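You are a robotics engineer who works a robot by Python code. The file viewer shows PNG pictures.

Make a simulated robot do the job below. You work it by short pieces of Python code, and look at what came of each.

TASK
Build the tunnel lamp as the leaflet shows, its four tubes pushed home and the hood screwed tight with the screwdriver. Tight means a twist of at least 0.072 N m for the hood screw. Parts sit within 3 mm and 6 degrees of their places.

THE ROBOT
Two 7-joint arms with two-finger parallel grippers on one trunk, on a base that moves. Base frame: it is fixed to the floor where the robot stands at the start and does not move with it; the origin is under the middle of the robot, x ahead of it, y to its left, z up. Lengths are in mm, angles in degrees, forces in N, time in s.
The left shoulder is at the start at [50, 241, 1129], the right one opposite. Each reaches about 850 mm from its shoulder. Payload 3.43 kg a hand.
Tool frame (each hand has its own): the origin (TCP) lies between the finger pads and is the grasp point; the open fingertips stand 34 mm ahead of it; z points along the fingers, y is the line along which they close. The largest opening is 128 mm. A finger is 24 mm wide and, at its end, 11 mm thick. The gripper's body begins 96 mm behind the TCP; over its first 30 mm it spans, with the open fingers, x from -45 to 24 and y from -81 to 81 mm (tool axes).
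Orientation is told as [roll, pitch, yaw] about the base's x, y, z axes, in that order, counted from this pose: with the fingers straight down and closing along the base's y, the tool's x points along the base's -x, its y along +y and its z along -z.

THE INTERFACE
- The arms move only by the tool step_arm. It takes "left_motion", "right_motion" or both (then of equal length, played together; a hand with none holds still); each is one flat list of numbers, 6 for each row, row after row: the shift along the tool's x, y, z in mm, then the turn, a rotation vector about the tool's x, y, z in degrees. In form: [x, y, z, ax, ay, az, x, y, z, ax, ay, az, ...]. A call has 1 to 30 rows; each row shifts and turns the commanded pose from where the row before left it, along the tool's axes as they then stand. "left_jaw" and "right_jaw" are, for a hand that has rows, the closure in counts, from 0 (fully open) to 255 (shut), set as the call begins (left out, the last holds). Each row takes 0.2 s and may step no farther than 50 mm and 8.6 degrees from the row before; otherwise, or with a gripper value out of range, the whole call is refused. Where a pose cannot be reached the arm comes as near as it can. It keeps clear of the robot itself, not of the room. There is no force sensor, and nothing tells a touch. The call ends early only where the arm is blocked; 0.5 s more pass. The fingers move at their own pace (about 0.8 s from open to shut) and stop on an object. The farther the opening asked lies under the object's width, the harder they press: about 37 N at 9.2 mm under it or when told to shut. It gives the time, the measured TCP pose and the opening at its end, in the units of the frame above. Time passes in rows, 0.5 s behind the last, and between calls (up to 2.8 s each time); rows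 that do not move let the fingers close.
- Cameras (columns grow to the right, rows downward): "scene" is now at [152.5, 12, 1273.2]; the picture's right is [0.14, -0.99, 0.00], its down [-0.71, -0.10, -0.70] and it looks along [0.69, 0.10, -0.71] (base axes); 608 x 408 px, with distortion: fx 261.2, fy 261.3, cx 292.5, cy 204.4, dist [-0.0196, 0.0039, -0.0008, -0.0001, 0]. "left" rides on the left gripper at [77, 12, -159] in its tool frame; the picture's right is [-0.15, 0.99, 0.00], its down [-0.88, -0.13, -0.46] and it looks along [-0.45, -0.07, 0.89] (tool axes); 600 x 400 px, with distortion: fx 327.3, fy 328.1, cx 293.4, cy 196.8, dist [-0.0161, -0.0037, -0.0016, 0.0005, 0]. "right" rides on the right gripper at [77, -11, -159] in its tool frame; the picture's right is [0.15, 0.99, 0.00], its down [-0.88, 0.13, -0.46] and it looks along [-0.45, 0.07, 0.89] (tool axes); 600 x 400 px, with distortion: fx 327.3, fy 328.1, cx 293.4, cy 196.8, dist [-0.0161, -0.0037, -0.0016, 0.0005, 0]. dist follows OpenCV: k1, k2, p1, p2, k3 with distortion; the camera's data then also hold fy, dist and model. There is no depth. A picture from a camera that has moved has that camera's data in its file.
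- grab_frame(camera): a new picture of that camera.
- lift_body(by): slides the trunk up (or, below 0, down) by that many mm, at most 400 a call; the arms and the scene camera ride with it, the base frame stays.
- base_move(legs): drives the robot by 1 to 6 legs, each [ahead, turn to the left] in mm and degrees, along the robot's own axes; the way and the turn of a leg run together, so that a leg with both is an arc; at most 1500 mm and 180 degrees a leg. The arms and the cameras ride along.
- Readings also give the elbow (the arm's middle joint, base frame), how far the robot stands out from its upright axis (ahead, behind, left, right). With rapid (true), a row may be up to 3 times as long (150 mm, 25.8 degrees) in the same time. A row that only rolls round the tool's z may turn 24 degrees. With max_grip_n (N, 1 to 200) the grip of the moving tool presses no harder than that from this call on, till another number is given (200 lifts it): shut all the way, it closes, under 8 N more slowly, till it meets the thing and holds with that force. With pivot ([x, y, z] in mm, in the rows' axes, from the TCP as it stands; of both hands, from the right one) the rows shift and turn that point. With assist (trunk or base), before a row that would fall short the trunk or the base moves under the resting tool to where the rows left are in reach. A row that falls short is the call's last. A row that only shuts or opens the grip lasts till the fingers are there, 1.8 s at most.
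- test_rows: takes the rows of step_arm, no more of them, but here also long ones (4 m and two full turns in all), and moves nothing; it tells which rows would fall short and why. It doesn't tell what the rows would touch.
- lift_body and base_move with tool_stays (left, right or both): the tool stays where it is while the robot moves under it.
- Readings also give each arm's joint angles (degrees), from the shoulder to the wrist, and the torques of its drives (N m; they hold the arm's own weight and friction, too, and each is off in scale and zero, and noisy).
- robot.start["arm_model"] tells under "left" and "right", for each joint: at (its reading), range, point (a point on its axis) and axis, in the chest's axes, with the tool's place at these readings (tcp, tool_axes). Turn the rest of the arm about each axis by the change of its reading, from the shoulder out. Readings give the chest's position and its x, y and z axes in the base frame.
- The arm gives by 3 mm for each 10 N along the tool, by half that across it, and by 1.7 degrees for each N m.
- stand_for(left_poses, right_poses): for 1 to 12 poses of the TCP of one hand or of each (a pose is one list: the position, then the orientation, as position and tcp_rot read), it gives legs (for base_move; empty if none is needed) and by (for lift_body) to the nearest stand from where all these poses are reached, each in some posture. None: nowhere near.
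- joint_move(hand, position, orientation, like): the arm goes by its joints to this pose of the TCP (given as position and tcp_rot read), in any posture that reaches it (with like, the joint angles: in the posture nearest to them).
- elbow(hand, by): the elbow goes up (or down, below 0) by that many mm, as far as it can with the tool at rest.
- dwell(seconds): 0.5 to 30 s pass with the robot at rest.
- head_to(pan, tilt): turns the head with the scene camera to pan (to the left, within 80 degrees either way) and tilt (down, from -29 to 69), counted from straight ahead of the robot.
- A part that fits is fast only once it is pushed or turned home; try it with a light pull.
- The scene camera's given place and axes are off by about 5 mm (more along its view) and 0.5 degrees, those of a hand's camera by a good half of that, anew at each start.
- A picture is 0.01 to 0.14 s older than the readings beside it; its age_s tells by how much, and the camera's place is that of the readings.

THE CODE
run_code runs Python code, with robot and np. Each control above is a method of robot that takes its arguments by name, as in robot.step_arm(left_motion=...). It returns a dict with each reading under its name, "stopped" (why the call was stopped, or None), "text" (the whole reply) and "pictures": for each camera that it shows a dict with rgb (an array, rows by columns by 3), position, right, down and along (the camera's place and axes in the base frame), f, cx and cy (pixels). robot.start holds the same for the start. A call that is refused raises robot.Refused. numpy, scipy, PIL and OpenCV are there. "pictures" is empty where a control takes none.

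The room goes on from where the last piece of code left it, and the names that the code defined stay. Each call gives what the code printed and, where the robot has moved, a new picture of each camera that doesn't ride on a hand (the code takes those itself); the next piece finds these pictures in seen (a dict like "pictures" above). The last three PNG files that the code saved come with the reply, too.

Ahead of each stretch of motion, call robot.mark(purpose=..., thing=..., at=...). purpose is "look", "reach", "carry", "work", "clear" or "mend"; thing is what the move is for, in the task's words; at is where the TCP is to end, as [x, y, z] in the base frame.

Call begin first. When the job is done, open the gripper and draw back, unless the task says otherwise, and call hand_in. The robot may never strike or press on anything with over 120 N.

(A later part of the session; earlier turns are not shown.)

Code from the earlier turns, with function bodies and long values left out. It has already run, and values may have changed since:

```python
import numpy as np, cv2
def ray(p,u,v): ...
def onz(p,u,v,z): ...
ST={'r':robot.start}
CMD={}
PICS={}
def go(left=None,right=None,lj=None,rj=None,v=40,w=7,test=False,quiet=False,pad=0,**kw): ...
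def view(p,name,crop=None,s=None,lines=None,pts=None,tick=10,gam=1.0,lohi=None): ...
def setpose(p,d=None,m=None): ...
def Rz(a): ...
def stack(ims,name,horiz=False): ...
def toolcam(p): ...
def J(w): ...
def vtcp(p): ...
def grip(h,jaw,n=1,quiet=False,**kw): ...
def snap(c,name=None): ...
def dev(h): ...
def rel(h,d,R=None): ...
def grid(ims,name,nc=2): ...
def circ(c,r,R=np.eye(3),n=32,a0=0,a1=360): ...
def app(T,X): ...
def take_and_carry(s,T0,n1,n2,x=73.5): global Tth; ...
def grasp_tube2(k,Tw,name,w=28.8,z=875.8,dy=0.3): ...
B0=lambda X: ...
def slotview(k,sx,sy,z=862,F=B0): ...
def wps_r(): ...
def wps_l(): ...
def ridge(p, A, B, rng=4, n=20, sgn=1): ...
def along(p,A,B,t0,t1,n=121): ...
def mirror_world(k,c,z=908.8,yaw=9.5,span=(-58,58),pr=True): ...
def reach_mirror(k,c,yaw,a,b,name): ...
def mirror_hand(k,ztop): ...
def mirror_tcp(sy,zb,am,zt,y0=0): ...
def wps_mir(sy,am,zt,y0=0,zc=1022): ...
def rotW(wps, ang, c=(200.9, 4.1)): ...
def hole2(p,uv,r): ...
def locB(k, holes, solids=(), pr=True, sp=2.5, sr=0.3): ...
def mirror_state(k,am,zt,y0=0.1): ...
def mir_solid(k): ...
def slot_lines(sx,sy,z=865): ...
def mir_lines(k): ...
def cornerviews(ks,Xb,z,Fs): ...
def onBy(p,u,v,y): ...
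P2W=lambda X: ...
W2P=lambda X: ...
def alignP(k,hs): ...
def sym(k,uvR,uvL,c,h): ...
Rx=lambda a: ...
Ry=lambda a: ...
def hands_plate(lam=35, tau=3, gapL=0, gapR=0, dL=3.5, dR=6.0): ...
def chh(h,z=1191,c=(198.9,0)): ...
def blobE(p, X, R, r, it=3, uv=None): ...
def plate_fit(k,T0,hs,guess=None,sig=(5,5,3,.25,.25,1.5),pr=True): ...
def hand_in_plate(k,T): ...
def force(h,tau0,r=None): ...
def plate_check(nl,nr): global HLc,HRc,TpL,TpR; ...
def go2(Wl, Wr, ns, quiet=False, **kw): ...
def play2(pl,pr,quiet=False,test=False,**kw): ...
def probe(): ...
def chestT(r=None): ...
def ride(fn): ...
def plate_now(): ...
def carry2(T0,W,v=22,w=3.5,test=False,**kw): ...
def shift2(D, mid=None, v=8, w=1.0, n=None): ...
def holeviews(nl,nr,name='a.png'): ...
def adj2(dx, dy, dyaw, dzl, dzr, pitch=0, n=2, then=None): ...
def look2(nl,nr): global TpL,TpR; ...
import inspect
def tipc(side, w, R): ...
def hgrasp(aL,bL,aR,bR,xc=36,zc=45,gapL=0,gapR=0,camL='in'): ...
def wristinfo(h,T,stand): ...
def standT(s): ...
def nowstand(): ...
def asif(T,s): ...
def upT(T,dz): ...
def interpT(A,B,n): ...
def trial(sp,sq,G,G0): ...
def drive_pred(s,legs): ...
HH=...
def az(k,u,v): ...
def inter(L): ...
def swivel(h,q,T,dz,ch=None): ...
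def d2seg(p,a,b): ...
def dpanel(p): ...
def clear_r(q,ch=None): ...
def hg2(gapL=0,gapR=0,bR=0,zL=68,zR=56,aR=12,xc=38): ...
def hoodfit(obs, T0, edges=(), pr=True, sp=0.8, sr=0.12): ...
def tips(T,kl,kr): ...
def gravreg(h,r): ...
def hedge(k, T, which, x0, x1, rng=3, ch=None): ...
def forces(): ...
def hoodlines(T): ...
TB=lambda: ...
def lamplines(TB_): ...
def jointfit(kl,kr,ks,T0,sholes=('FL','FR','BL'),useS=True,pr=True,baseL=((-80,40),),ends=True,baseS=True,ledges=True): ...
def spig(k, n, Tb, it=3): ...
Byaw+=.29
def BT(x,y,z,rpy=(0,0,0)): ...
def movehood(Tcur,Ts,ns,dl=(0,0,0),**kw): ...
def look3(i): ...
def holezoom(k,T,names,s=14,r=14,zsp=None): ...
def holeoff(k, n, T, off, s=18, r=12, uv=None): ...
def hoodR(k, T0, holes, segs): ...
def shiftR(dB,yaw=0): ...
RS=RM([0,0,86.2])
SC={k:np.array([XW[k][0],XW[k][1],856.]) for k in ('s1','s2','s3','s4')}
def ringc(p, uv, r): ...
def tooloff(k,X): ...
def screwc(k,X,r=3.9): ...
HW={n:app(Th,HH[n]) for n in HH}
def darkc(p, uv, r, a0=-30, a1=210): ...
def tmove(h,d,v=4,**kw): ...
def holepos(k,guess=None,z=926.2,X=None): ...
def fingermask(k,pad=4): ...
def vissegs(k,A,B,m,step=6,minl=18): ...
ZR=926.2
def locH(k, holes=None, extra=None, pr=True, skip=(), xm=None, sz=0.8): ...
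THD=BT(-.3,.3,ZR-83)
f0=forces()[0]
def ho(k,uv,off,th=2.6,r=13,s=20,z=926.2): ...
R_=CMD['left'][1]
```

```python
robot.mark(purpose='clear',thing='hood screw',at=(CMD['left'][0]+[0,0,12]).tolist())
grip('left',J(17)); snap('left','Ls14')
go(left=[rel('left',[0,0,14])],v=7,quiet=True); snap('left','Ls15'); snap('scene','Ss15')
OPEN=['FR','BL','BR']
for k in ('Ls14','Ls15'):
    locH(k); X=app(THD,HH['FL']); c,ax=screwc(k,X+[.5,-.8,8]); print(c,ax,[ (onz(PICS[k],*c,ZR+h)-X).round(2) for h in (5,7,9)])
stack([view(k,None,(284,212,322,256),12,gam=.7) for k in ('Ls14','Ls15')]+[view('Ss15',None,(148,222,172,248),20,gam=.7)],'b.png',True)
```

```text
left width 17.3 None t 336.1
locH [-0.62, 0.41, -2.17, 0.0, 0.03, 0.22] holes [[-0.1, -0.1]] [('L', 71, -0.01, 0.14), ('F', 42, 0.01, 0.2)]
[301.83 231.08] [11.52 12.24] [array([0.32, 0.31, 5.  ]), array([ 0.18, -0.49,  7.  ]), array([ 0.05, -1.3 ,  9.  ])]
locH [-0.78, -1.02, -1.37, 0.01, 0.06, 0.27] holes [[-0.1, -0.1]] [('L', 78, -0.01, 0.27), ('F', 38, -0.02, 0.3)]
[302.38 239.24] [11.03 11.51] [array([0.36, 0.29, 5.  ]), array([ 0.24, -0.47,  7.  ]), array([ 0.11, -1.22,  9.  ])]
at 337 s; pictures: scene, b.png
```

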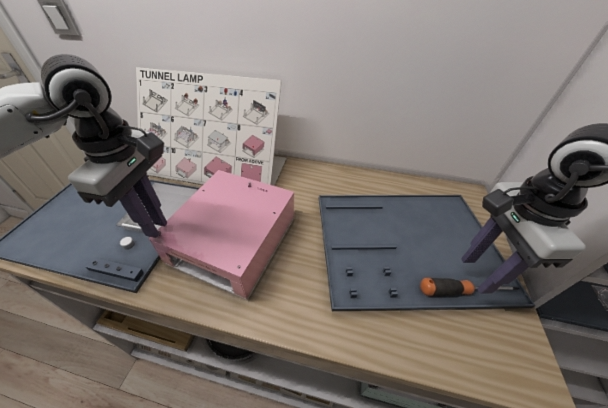

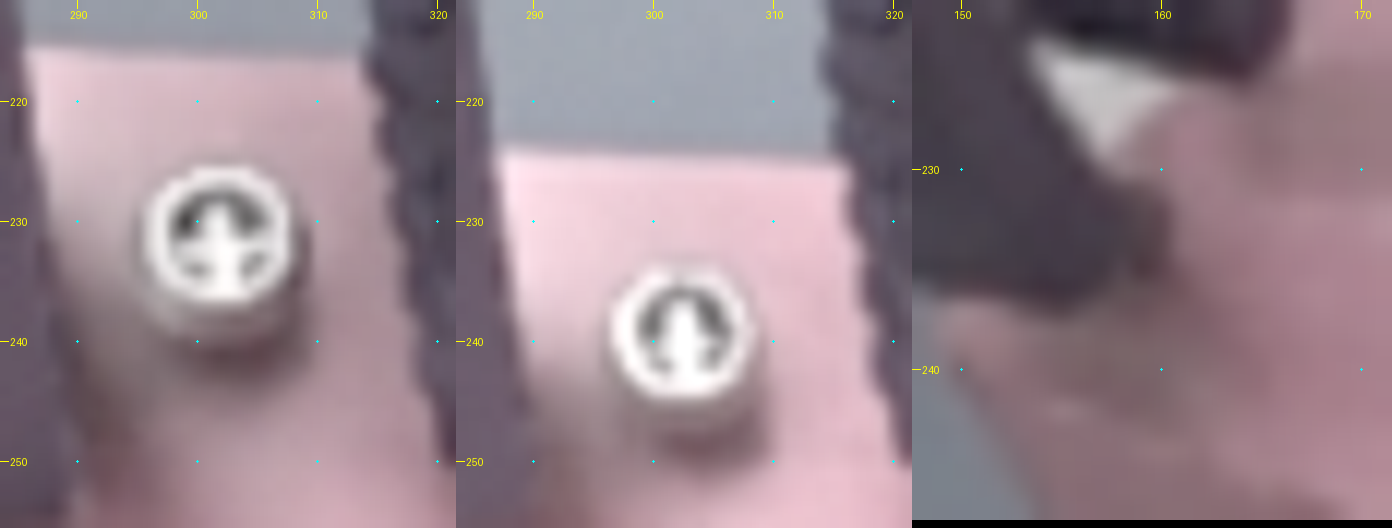

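```python
def ho2(k,n,off,uv=None,r=11,s=18,**kw):
    p=PICS[k]; c=blobE(p,app(THD,HH[n]),np.eye(3),2.9,uv=uv) if uv is None else uv
    return ho(k,c,(Rz(Byaw)@[off[0],off[1],0])[:2],r=r,s=s,**kw)
for k in ('Rhd9','Lhd9','Rhd8'): setpose(PICS[k])
grid([ho2('Ls15','BL',(.86,-1.0)),ho2('Lhd9','BL',(.86,-1.0),uv=(374.7,273.5)),ho2('Rhd9','FR',(.2,-.76),uv=(393.2,253.3)),ho2('Rhd9','BR',(.2,-1.0),uv=(79.6,226.7)),ho2('Rhd8','FR',(.1,.4),uv=(393.1,253.2)),ho2('Ls13','BL',(.86,-1.0))],'a.png',3)
```

```text
at 337 s; pictures: a.png
```

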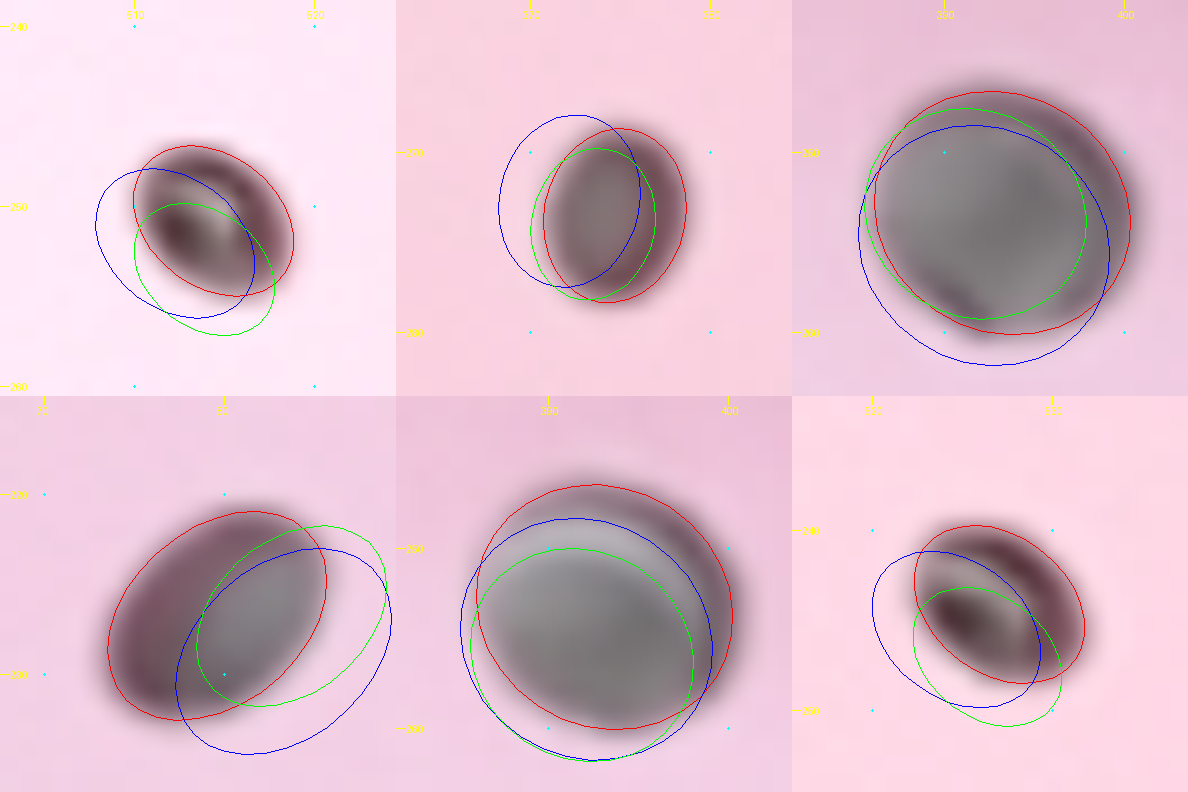

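```python
def toscrew(s,via=None):
    W=(via or [])+[(SC[s]+[6,-16,34+48],RS),(SC[s]+[1,0,34+14],RS,16)]
    r=go(left=W,v=35,test=True)
    if 'every row' not in r['text']: return
    robot.mark(purpose='reach',thing='hood screw',at=(SC[s]+[0,0,30]).tolist())
    r=go(left=W,v=35,quiet=True,lj=J(17))
    k='Lhov'+s; snap('left',k); c,ax=screwc(k,SC[s]); X=onz(PICS[k],*c,856.1); t=tooloff(k,X); print('screw in tool',t.round(2),'diam px',ax.round(1),'dev',dev('left'))
    # height from the rack's end, as a check
    view(k,'a.png',(265,190,345,280),9,pts=[X]); return X
def pickscrew(s,X):
    k='Lhov'+s; d=X+[0,0,29.5]-vtcp(k)[0]
    go(left=[rel('left',d*[.85,.85,1])],v=7,quiet=True)
    k='Ldn'+s; snap('left',k); c,ax=screwc(k,X); t=tooloff(k,onz(PICS[k],*c,856.1)); print('down: screw in tool',t.round(2),forces()[0].round(1))
    if abs(t[0])>2.5 or abs(t[1])>1.5 or not 28.5<t[2]<31: view(k,'a.png',(265,190,345,280),9); return False
    r=go(left=[rel('left',[0,0,-np.clip(t[2]-29.5,0,1)])],lj=255,max_grip_n=12,pad=3,quiet=True); print('width',r['left_grip_width'])
    snap('left','Lgr'+s); return 7<r['left_grip_width']<10
def tohole(n,h=9):
    tgt=app(THD,HH[n])+[0,0,h+45]; a=CMD['left'][0]
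    W=[rel('left',[0,0,20])+(10,),(np.r_[a[:2]+(tgt-a)[:2]*.06,965],RS),(np.r_[tgt[:2]+(a-tgt)[:2]/np.linalg.norm((a-tgt)[:2])*25,tgt[2]+14],RS),(tgt+[1,0,1.5],RS,8)]
    r=go(left=W,v=35,test=True)
    if 'every row' not in r['text']: return
    robot.mark(purpose='carry',thing='hood screw',at=(tgt-[0,0,h+8]).tolist())
    go(left=W,v=35,quiet=True); return holelook(n,'a')
def holelook(n,tag):
    k='Lh'+n+tag; snap('left',k); locH(k); t=tooloff(k,app(THD,HH[n])); c,ax=ringc(k,(302.2,231.8),6.0)
    o,d=ray(toolcam(k),*c); sh=o+d*(29.4-o[2])/d[2]; print('hole in tool',t.round(2),'head in tool',sh.round(2),'F',forces()[0].round(1),'w',ST['r']['left_grip_width'])
    view(k,'b.png',(282,212,324,258),17,gam=.7,lines=[circ(app(THD,HH[n]),2.95)]); return t
X=toscrew('s3',[rel('left',[-14,25,6])])
```

```text
7 every row is in reach
screw in tool [-0.19 -0.68 46.19] diam px [11.1 11.6] dev [-1.87 -1.38 -1.7 ]
a.png crop (265, 190) scale 9
at 339 s; pictures: scene, a.png
```

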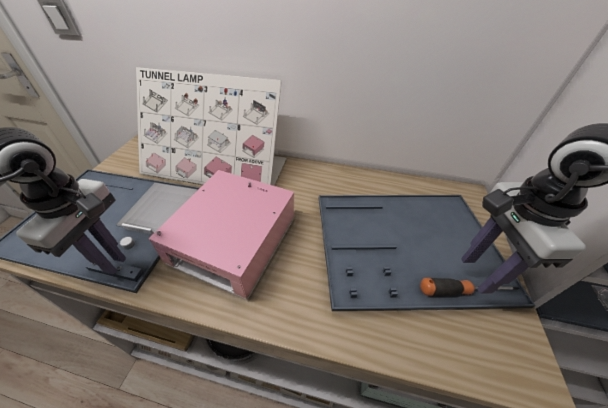

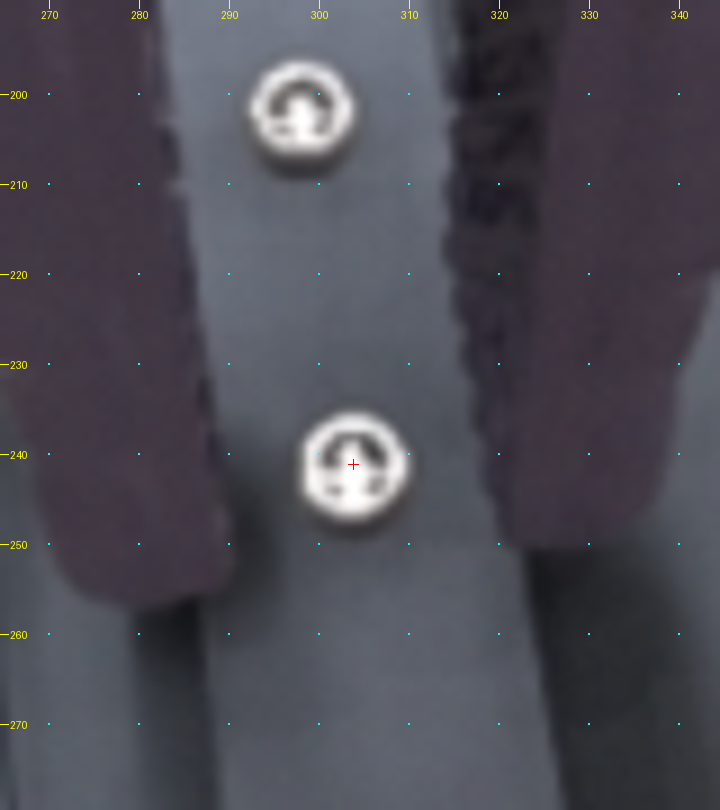

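```python
def tohole(n,h=9):
    tgt=app(THD,HH[n])+[0,0,h+45]; a=CMD['left'][0]
    W=[rel('left',[0,0,20])+(10,),(np.r_[a[:2]+(tgt-a)[:2]*.16,982],RS),(np.r_[tgt[:2]+(a-tgt)[:2]/np.linalg.norm((a-tgt)[:2])*25,tgt[2]+14],RS),(tgt+[1,0,1.5],RS,8)]
    r=go(left=W,v=35,test=True)
    if 'every row' not in r['text']: return
    robot.mark(purpose='carry',thing='hood screw',at=(tgt-[0,0,h+8]).tolist())
    go(left=W,v=35,quiet=True); return holelook(n,'a')
if pickscrew('s3',X):
    t=tohole('FR'); view('LhFRa','a.png',s=2,pts=list(HW.values()))
```

```text
down: screw in tool [-0.34  0.61 29.86] [-0.1 -0.1  0.4]
width 8.1
16 every row is in reach
locH [-0.87, -0.62, -0.08, -0.01, -0.01, 0.21] holes [[-0.0, 0.1]] [('R', 100, 0.02, 0.12), ('B', 23, 0.01, 0.32)]
hole in tool [-2.    0.1  53.82] head in tool [-2.14  0.17 29.4 ] F [-0.2 -0.   0.9] w 8.1
b.png crop (282, 212) scale 17
a.png crop (0, 0) scale 2
at 346 s; pictures: scene, b.png, a.png
```

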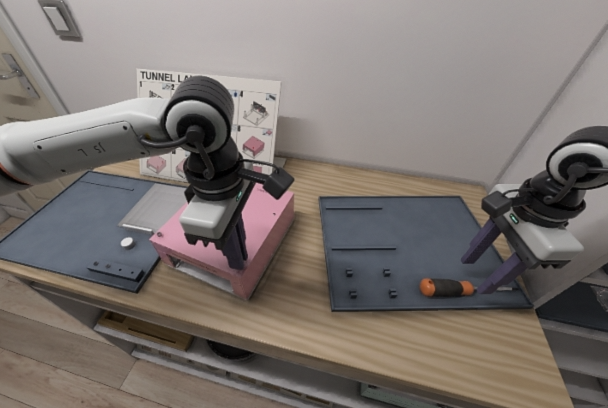

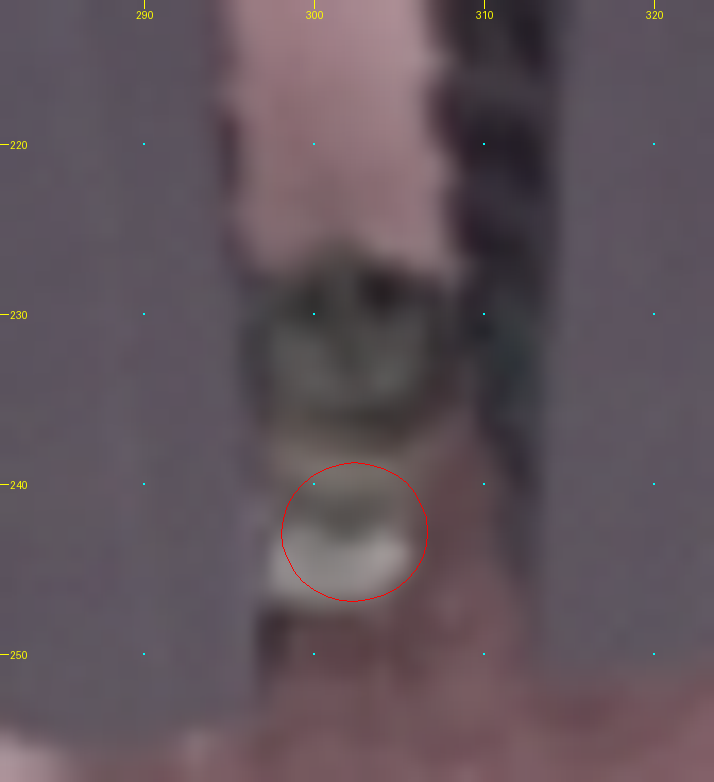

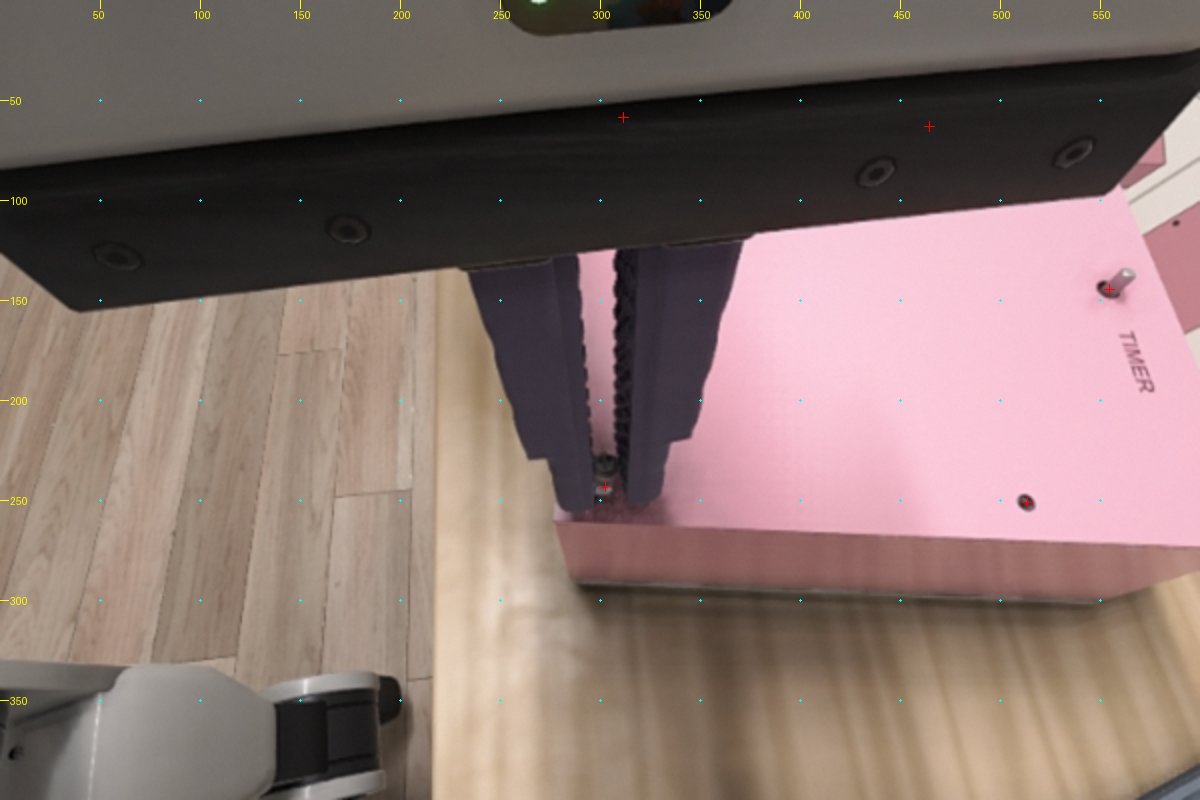

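```python
pt=toolcam('LhFRa')
L_=[circ([-.3,.1,29.4],3.95),(circ([-.3,.1,33.9],3.95,a0=-90,a1=90),(0,255,0)),(circ([-.3,.1,45],2,a0=-90,a1=90),(0,0,255))]
stack([view(toolcam(k),None,(290,220,316,252),17,gam=.6,lines=l) for k,l in (('Lgrs3',L_[:1]),('LhFRa',None),('LhFRa',L_))],'a.png',True)
locH('LhFRa',extra={'FR':(301.5,243.2)}); print(tooloff('LhFRa',app(THD,HH['FR'])).round(2))
view('LhFRa','b.png',(495,235,535,270),18,gam=.8)
```

```text
locH [-0.33, -0.53, -0.61, 0.01, -0.0, 0.19] holes [[-0.3, 0.1], [0.1, -0.4]] [('R', 100, -0.04, 0.14), ('B', 23, 0.01, 0.29)]
[-1.86  0.63 53.3 ]
b.png crop (495, 235) scale 18
at 346 s; pictures: a.png, b.png
```

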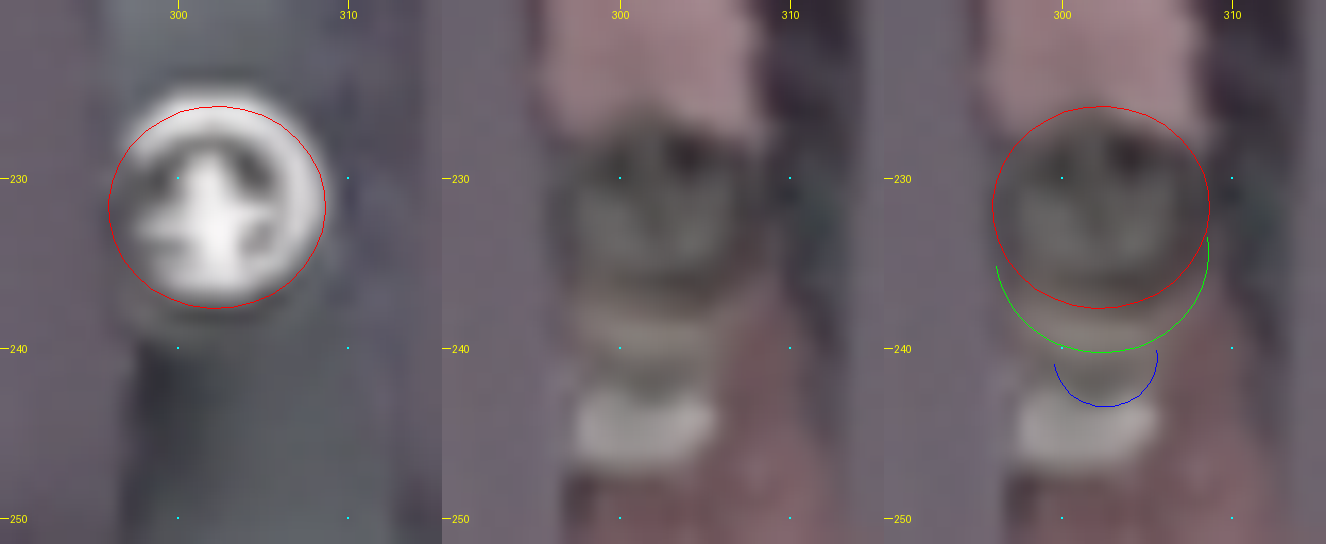

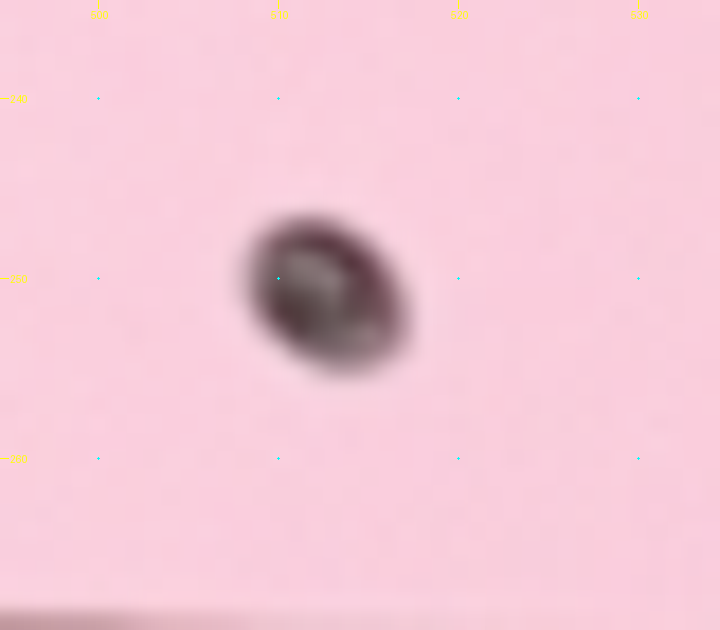

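```python
tmove('left',[-1.0,.1,7.1],v=3)
t=holelook('FR','b')
```

```text
locH [0.74, -0.81, 0.58, 0.02, -0.19, 0.27] holes [[-0.1, 0.1]] [('R', 94, 0.04, 0.16), ('B', 12, 0.02, 0.06)]
hole in tool [-1.92 -0.06 45.43] head in tool [-1.81  0.11 29.4 ] F [-0.2  0.1  1.3] w 8.1
b.png crop (282, 212) scale 17
at 347 s; pictures: scene, b.png
```

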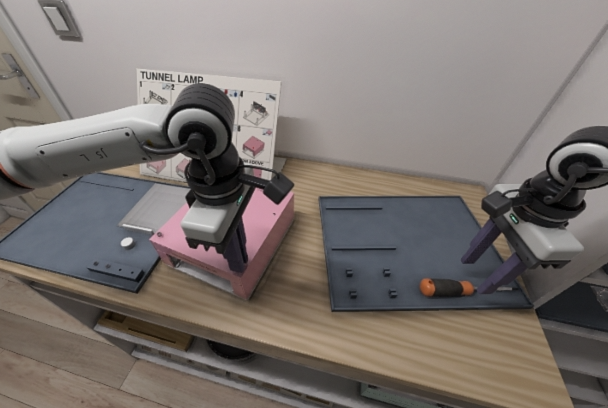

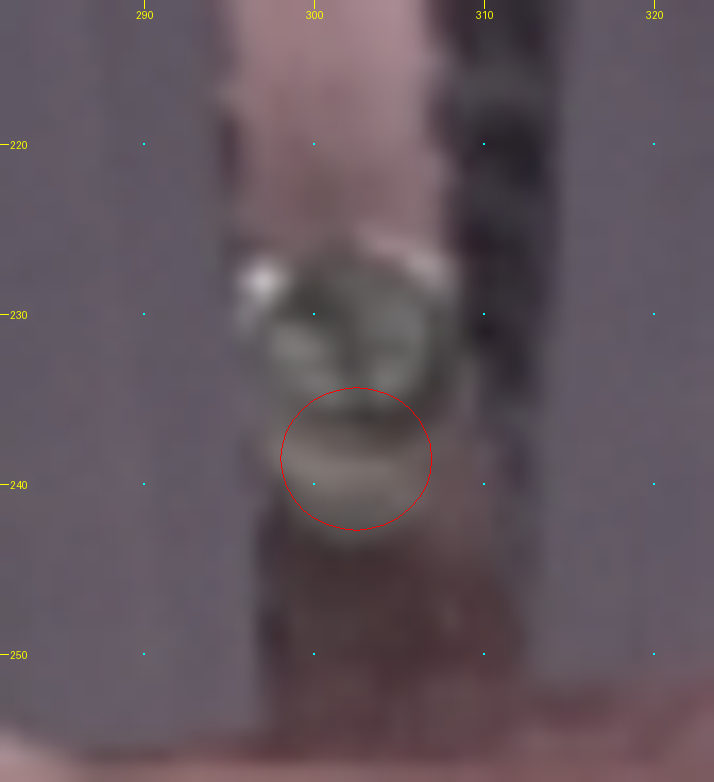

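```python
src=inspect.getsource(locH).replace("        if nm not in skip:","        if nm not in skip:").replace("    pts=[]\n","""    c=app(inv(THD),p['position'])
    if c[1]<-125:
        if c[0]>-80: S_+=[('VF',s) for s in vissegs(k,app(THD,[-87.9,-105,78]),app(THD,[-87.9,-105,8]),m)]
        if c[0]<145: S_+=[('VB',s) for s in vissegs(k,app(THD,[152.4,-105,78]),app(THD,[152.4,-105,8]),m)]
    pts=[]
""")
exec(src); LOCSRC=src
locH('LhFRa'); print(tooloff('LhFRa',app(THD,HH['FR'])).round(2))
locH('LhFRb'); print(tooloff('LhFRb',app(THD,HH['FR'])).round(2))
view('LhFRb','a.png',(255,225,345,305),11,lines=hoodlines(THD))
```

```text
locH [-0.32, -0.53, -0.75, 0.01, -0.03, 0.19] holes [[-0.3, 0.1]] [('R', 100, -0.0, 0.14), ('B', 23, 0.0, 0.29), ('VF', 8, 0.0, 0.09), ('VB', 11, 0.03, 0.25)]
[-1.87  0.66 53.16]
locH [0.43, -0.69, 0.89, -0.11, -0.19, 0.22] holes [[-0.1, 0.0]] [('R', 94, 0.05, 0.18), ('B', 12, -0.0, 0.06), ('VF', 7, -0.0, 0.08), ('VB', 7, 0.06, 0.17)]
[-1.92 -0.36 45.73]
a.png crop (255, 225) scale 11
at 347 s; pictures: a.png
```

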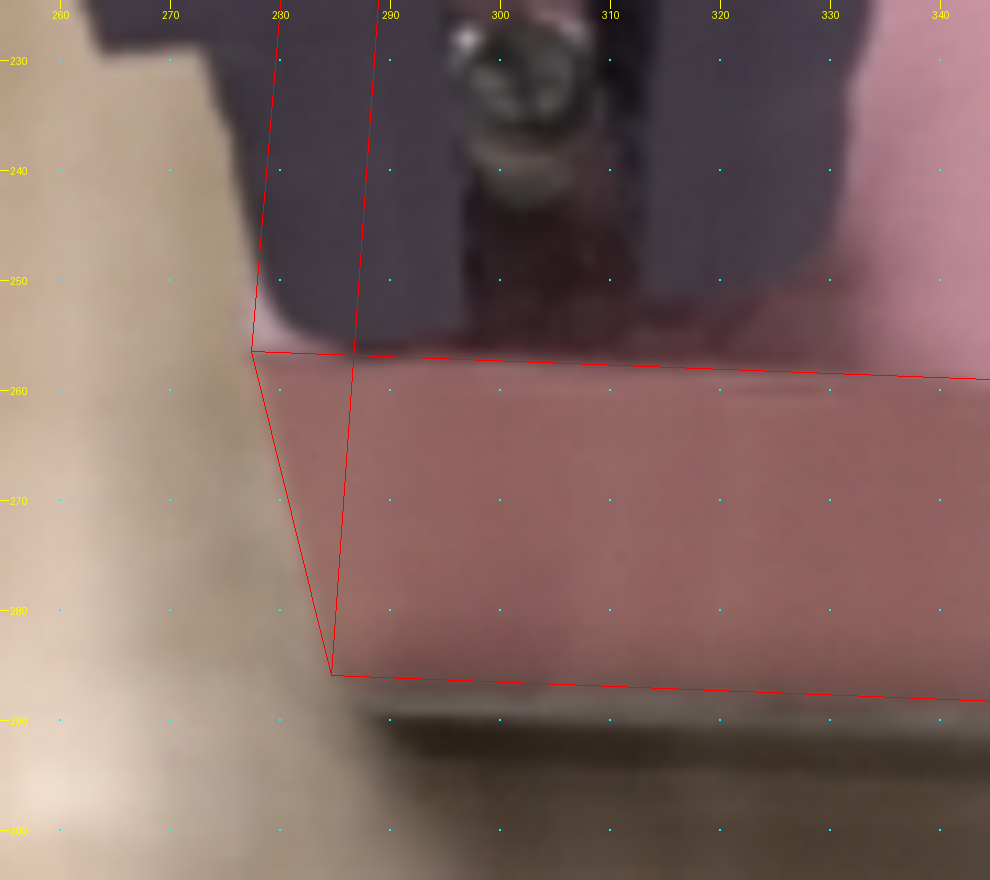

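```python
tmove('left',[-.9,-1.3,0],v=1)
t=holelook('FR','c')
```

```text
locH [-0.87, -1.97, -0.73, -0.08, -0.05, 0.28] holes [[-0.1, -0.0]] [('R', 104, 0.02, 0.2), ('B', 15, 0.0, 0.26), ('VF', 8, 0.06, 0.11), ('VB', 7, 0.06, 0.16)]
hole in tool [-1.    0.8  45.65] head in tool [-1.17  0.59 29.4 ] F [-0.1 -0.3  0.2] w 8.1
b.png crop (282, 212) scale 17
at 348 s; pictures: scene, b.png
```

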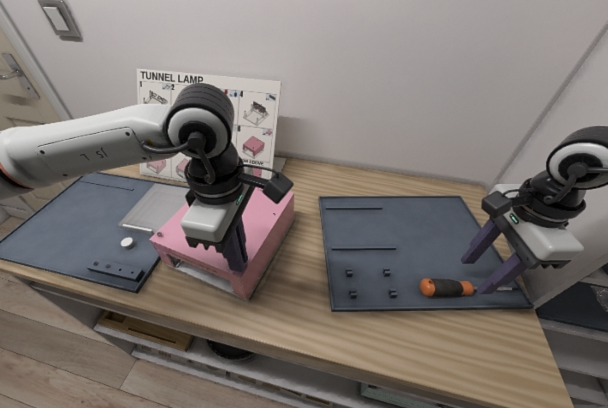

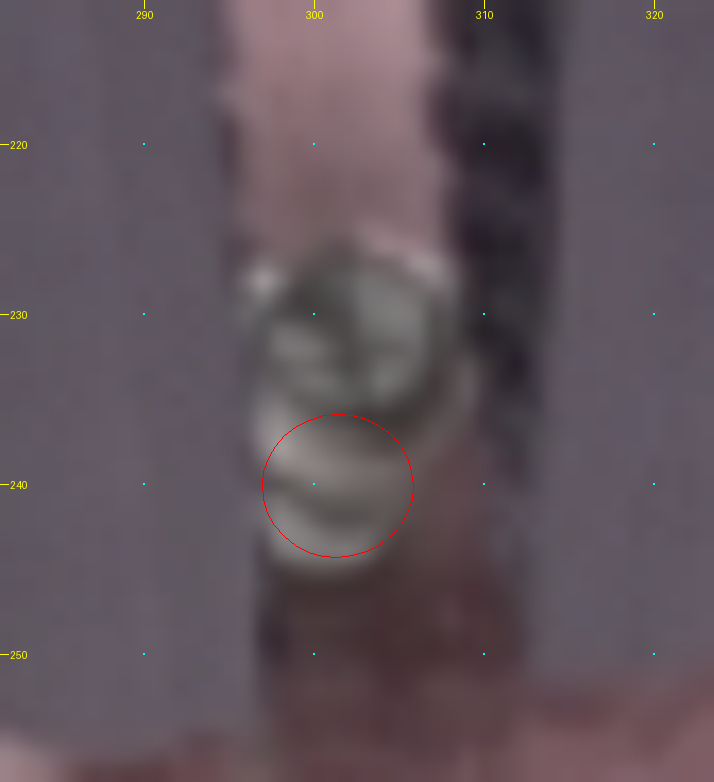

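```python
R_=CMD['left'][1]
go(left=[rel('left',R_@[.5,.6,1.0])+(1,),rel('left',R_@[1.4,.7,2.4])+(1,),rel('left',R_@[1.4,.7,8.3])],v=2.4,quiet=True)
t=holelook('FR','d')
```

```text
locH [-0.41, -0.34, -1.67, -0.01, -0.04, 0.24] holes [[-0.3, 0.0]] [('R', 90, 0.0, 0.13), ('B', 8, -0.01, 0.04), ('VF', 6, 0.0, 0.1), ('VB', 6, -0.01, 0.1)]
hole in tool [-1.48 -0.51 38.45] head in tool [ 0.56  0.11 29.4 ] F [-0.3 -1.6 -0.4] w 8.1
b.png crop (282, 212) scale 17
at 350 s; pictures: scene, b.png
```

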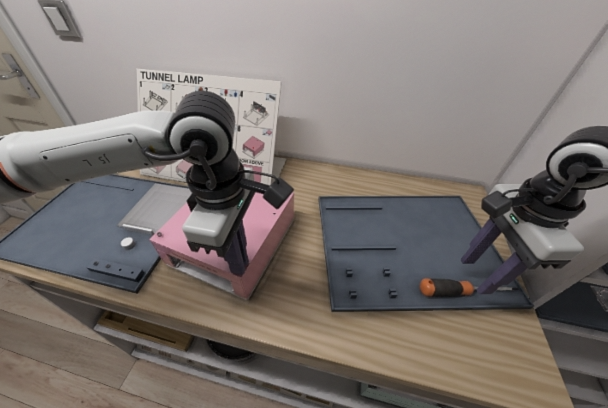

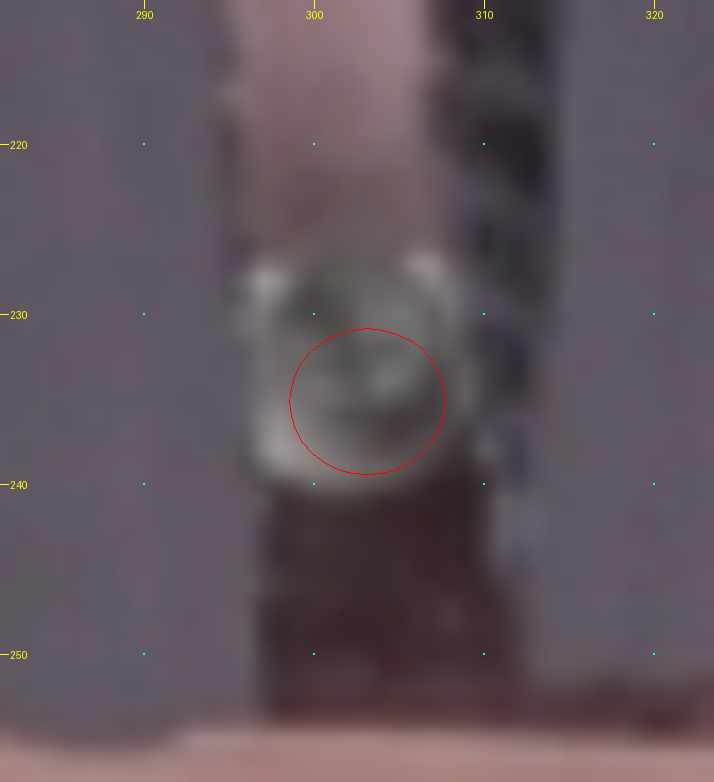

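```python
def leave(n,dz=1.2):
    if dz: tmove('left',[0,0,dz],v=1.5)
    robot.mark(purpose='clear',thing='hood screw',at=(CMD['left'][0]+[0,0,15]).tolist())
    grip('left',J(17),quiet=True)
    go(left=[rel('left',[0,0,16])],v=9,quiet=True); k='Lrel'+n; snap('left',k)
    if n in OPEN: OPEN.remove(n)
    locH(k); X=app(THD,HH[n]); view(k,'a.png',(282,215,324,260),17,gam=.7,lines=[circ(X+Rz(Byaw)@[.3,-.8,8.2],3.95)])
leave('FR')
```

```text
locH [-2.01, -1.04, -0.7, -0.11, -0.03, 0.24] holes [[-0.2, -0.0]] [('R', 103, 0.05, 0.21), ('B', 26, -0.04, 0.34), ('VF', 8, 0.05, 0.08), ('VB', 11, 0.08, 0.14)]
a.png crop (282, 215) scale 17
at 352 s; pictures: scene, a.png
```

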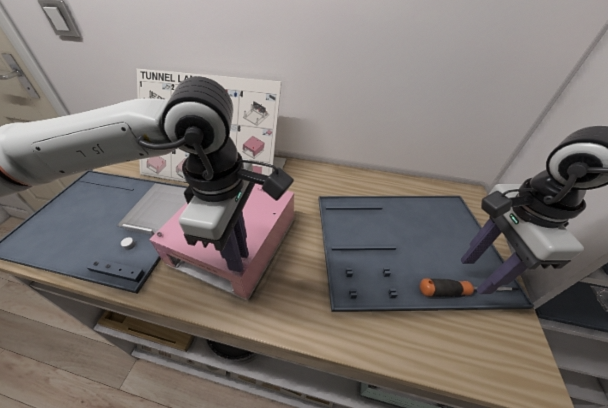

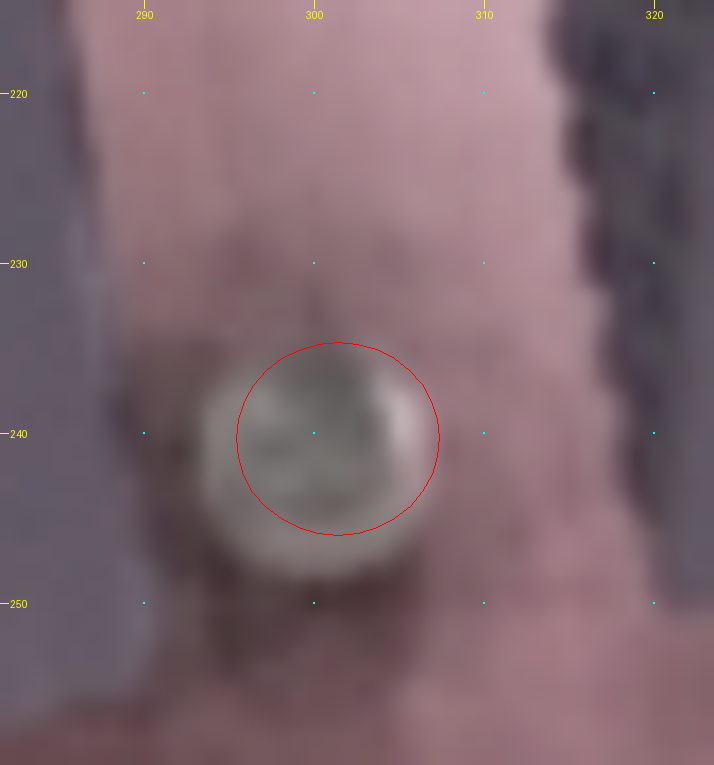

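```python
X=toscrew('s2',[(np.array([551,60,990.]),RS),(np.array([548,205,985.]),RS)])
if X is not None and np.abs(tooloff('Lhovs2',X)[:2]).max()<3.5 and pickscrew('s2',X):
    t=tohole('BR'); view('LhBRa','a.png',s=2,pts=list(HW.values()))
```

```text
13 every row is in reach
screw in tool [ 0.72  0.8  46.55] diam px [11.1 11.7] dev [ 0.01  0.14 -2.7 ]
a.png crop (265, 190) scale 9
down: screw in tool [-0.24 -0.15 29.77] [0.7 0.3 2.5]
width 7.9
18 every row is in reach
locH [-0.48, 0.35, -1.16, -0.23, 0.02, 0.26] holes [] [('R', 114, 0.15, 0.24), ('F', 29, 0.04, 0.15), ('B', 43, -0.05, 0.1), ('VF', 18, -0.1, 0.15), ('VB', 11, 0.02, 0.13)]
hole in tool [-1.02 -0.01 53.61] head in tool [-1.48 -0.33 29.4 ] F [-0.   0.   1.2] w 7.9
b.png crop (282, 212) scale 17
a.png crop (0, 0) scale 2
at 362 s; pictures: scene, b.png, a.png
```

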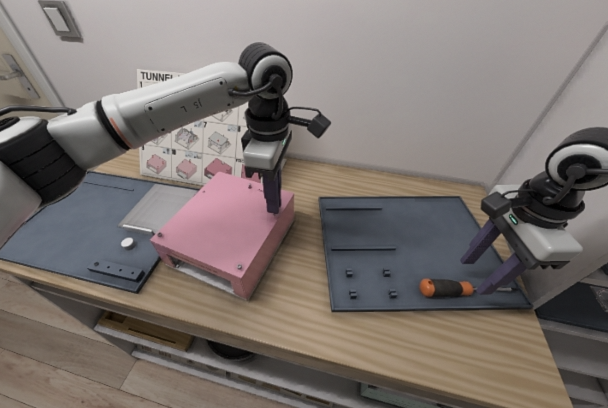

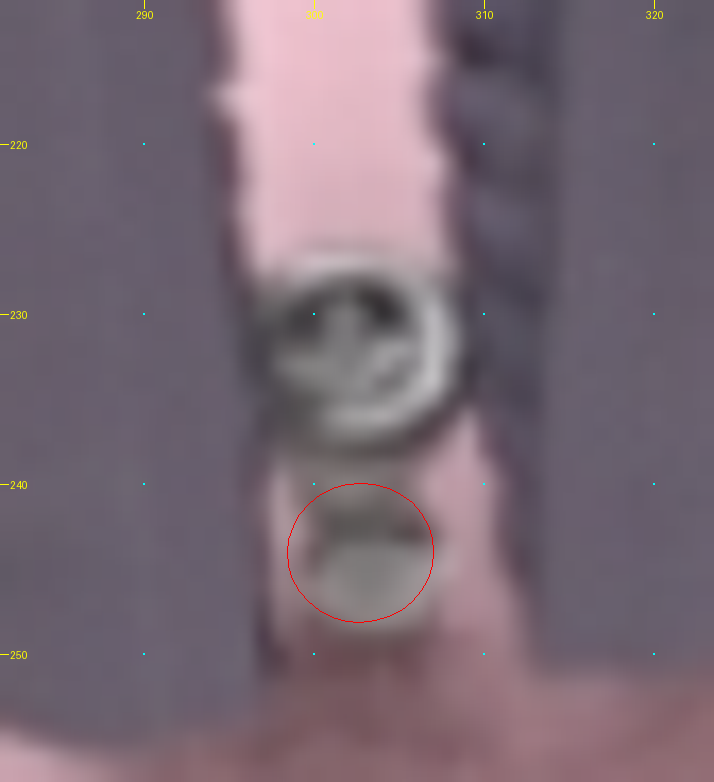

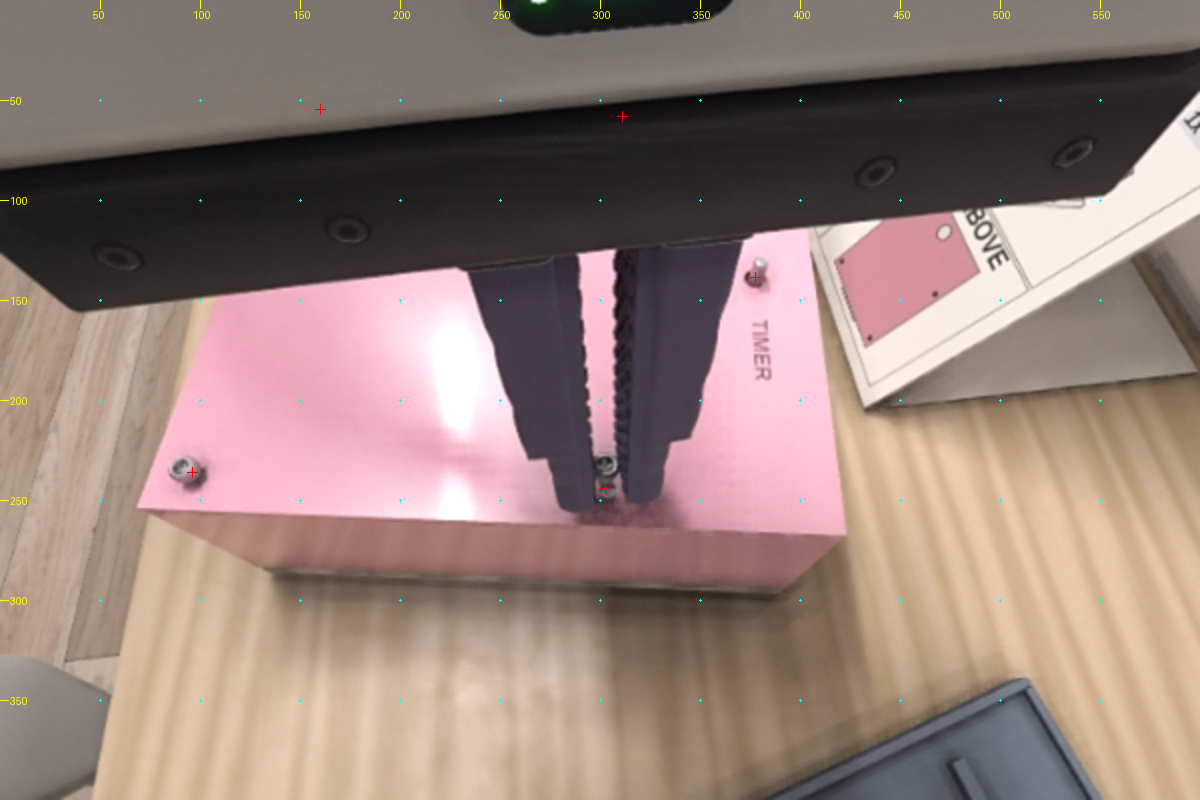

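```python
tmove('left',[.2,-.5,7.3],v=3)
t=holelook('BR','b')
```

```text
locH [-1.51, 0.04, -0.78, -0.27, 0.02, 0.22] holes [] [('R', 67, 0.12, 0.14), ('R', 40, -0.0, 0.18), ('F', 27, -0.04, 0.33), ('B', 44, -0.02, 0.13), ('VF', 19, -0.14, 0.43), ('VB', 11, -0.01, 0.09)]
hole in tool [-1.3   1.4  47.54] head in tool [-1.14 -0.34 29.4 ] F [-0.1 -0.   1.3] w 7.9
b.png crop (282, 212) scale 17
at 363 s; pictures: scene, b.png
```

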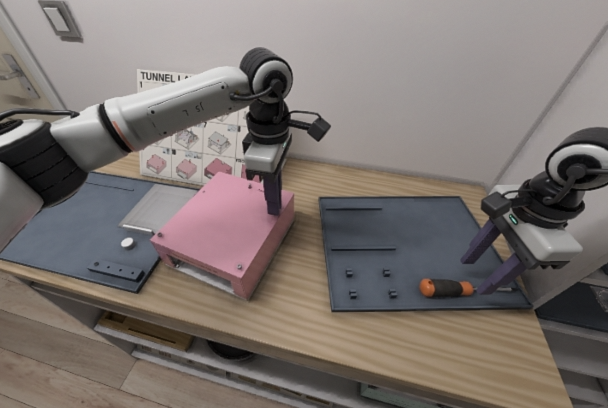

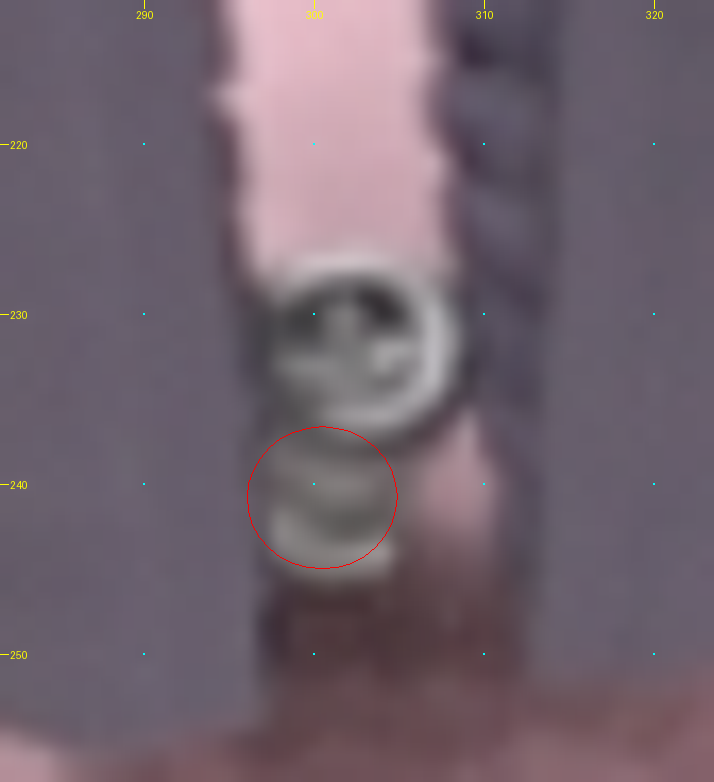

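```python
tmove('left',[0,.55,1.7],v=1)
t=holelook('BR','c')
```

```text
locH [0.35, -0.73, -1.25, -0.17, 0.01, 0.24] holes [] [('R', 67, 0.1, 0.12), ('R', 41, -0.02, 0.17), ('F', 27, -0.01, 0.39), ('B', 44, -0.02, 0.13), ('VF', 19, -0.09, 0.15), ('VB', 11, -0.03, 0.09)]
hole in tool [-1.08  1.8  44.66] head in tool [-1.1  -0.32 29.4 ] F [-0.2 -0.   0.9] w 7.9
b.png crop (282, 212) scale 17
at 364 s; pictures: scene, b.png
```

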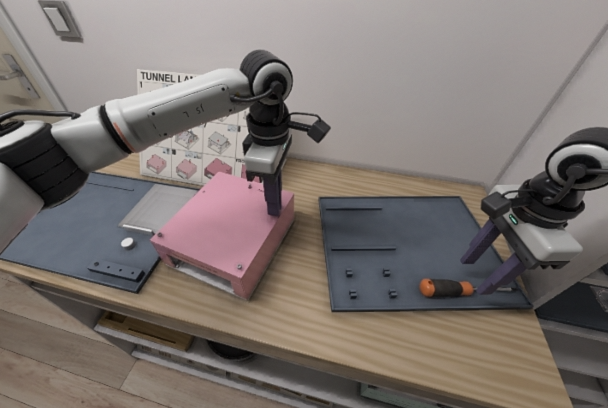

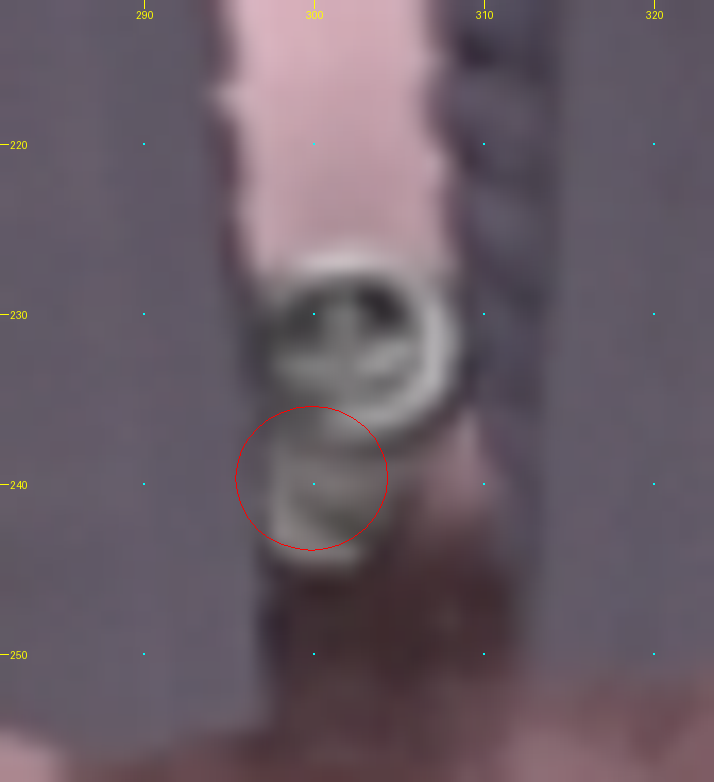

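```python
tmove('left',[0.2,1.1,-.3],v=1)
t=holelook('BR','d')
```

```text
locH [0.5, 2.56, -0.6, -0.24, 0.02, 0.23] holes [] [('R', 67, 0.1, 0.14), ('R', 28, -0.02, 0.27), ('F', 27, 0.03, 0.26), ('B', 42, -0.02, 0.12), ('VF', 19, -0.05, 0.14), ('VB', 11, -0.04, 0.12)]
hole in tool [-1.69  0.66 44.37] head in tool [-1.13 -0.31 29.4 ] F [0.2 0.2 0.5] w 7.9
b.png crop (282, 212) scale 17
at 365 s; pictures: scene, b.png
```

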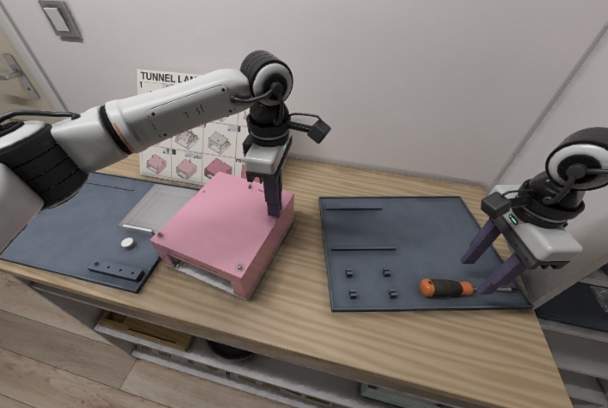

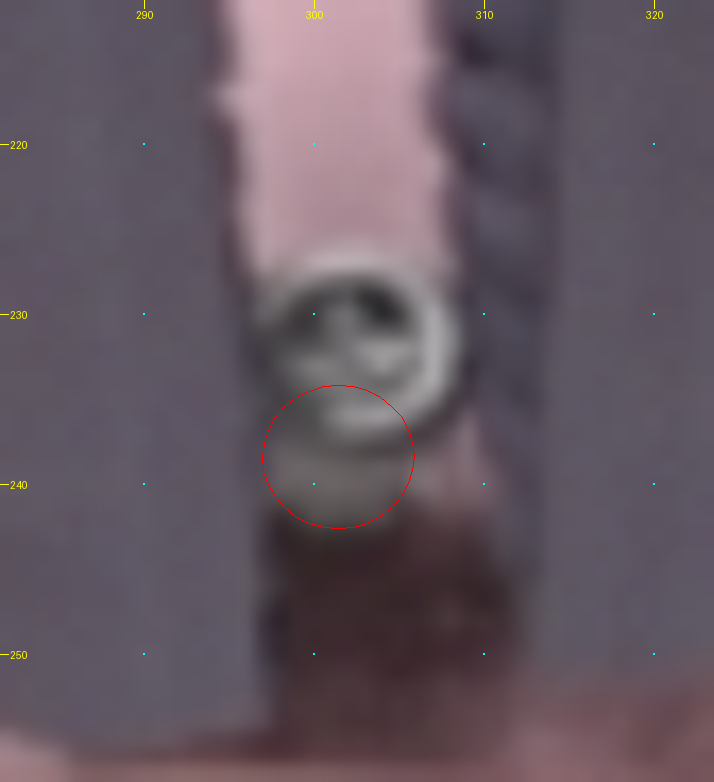

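```python
t0=t.copy(); tmove('left',[-.2,0,3.8],v=1.6)
t=holelook('BR','e')
if t0[2]-t[2]>2.9 and forces()[0][2]<2.2:
    tmove('left',[0,0,t[2]-37.4],v=2); t=holelook('BR','f')
```

```text
locH [-0.22, -0.85, -0.35, -0.21, 0.0, 0.24] holes [] [('R', 68, 0.11, 0.16), ('R', 38, -0.0, 0.23), ('F', 28, -0.03, 0.39), ('B', 43, -0.01, 0.16), ('VF', 20, -0.09, 0.18), ('VB', 12, -0.01, 0.06)]
hole in tool [-1.33  0.39 40.94] head in tool [-0.91 -0.23 29.4 ] F [-0.1  0.1  0.9] w 7.9
b.png crop (282, 212) scale 17
locH [-0.08, 0.24, -0.98, -0.22, 0.05, 0.28] holes [] [('R', 69, 0.14, 0.16), ('R', 32, -0.05, 0.18), ('F', 25, 0.03, 0.18), ('B', 41, -0.04, 0.15), ('VF', 20, -0.07, 0.12), ('VB', 12, 0.01, 0.12)]
hole in tool [-1.63  0.48 38.33] head in tool [-0.94 -0.2  29.4 ] F [-0.2 -0.1  3.2] w 7.9
b.png crop (282, 212) scale 17
at 367 s; pictures: scene, b.png
```

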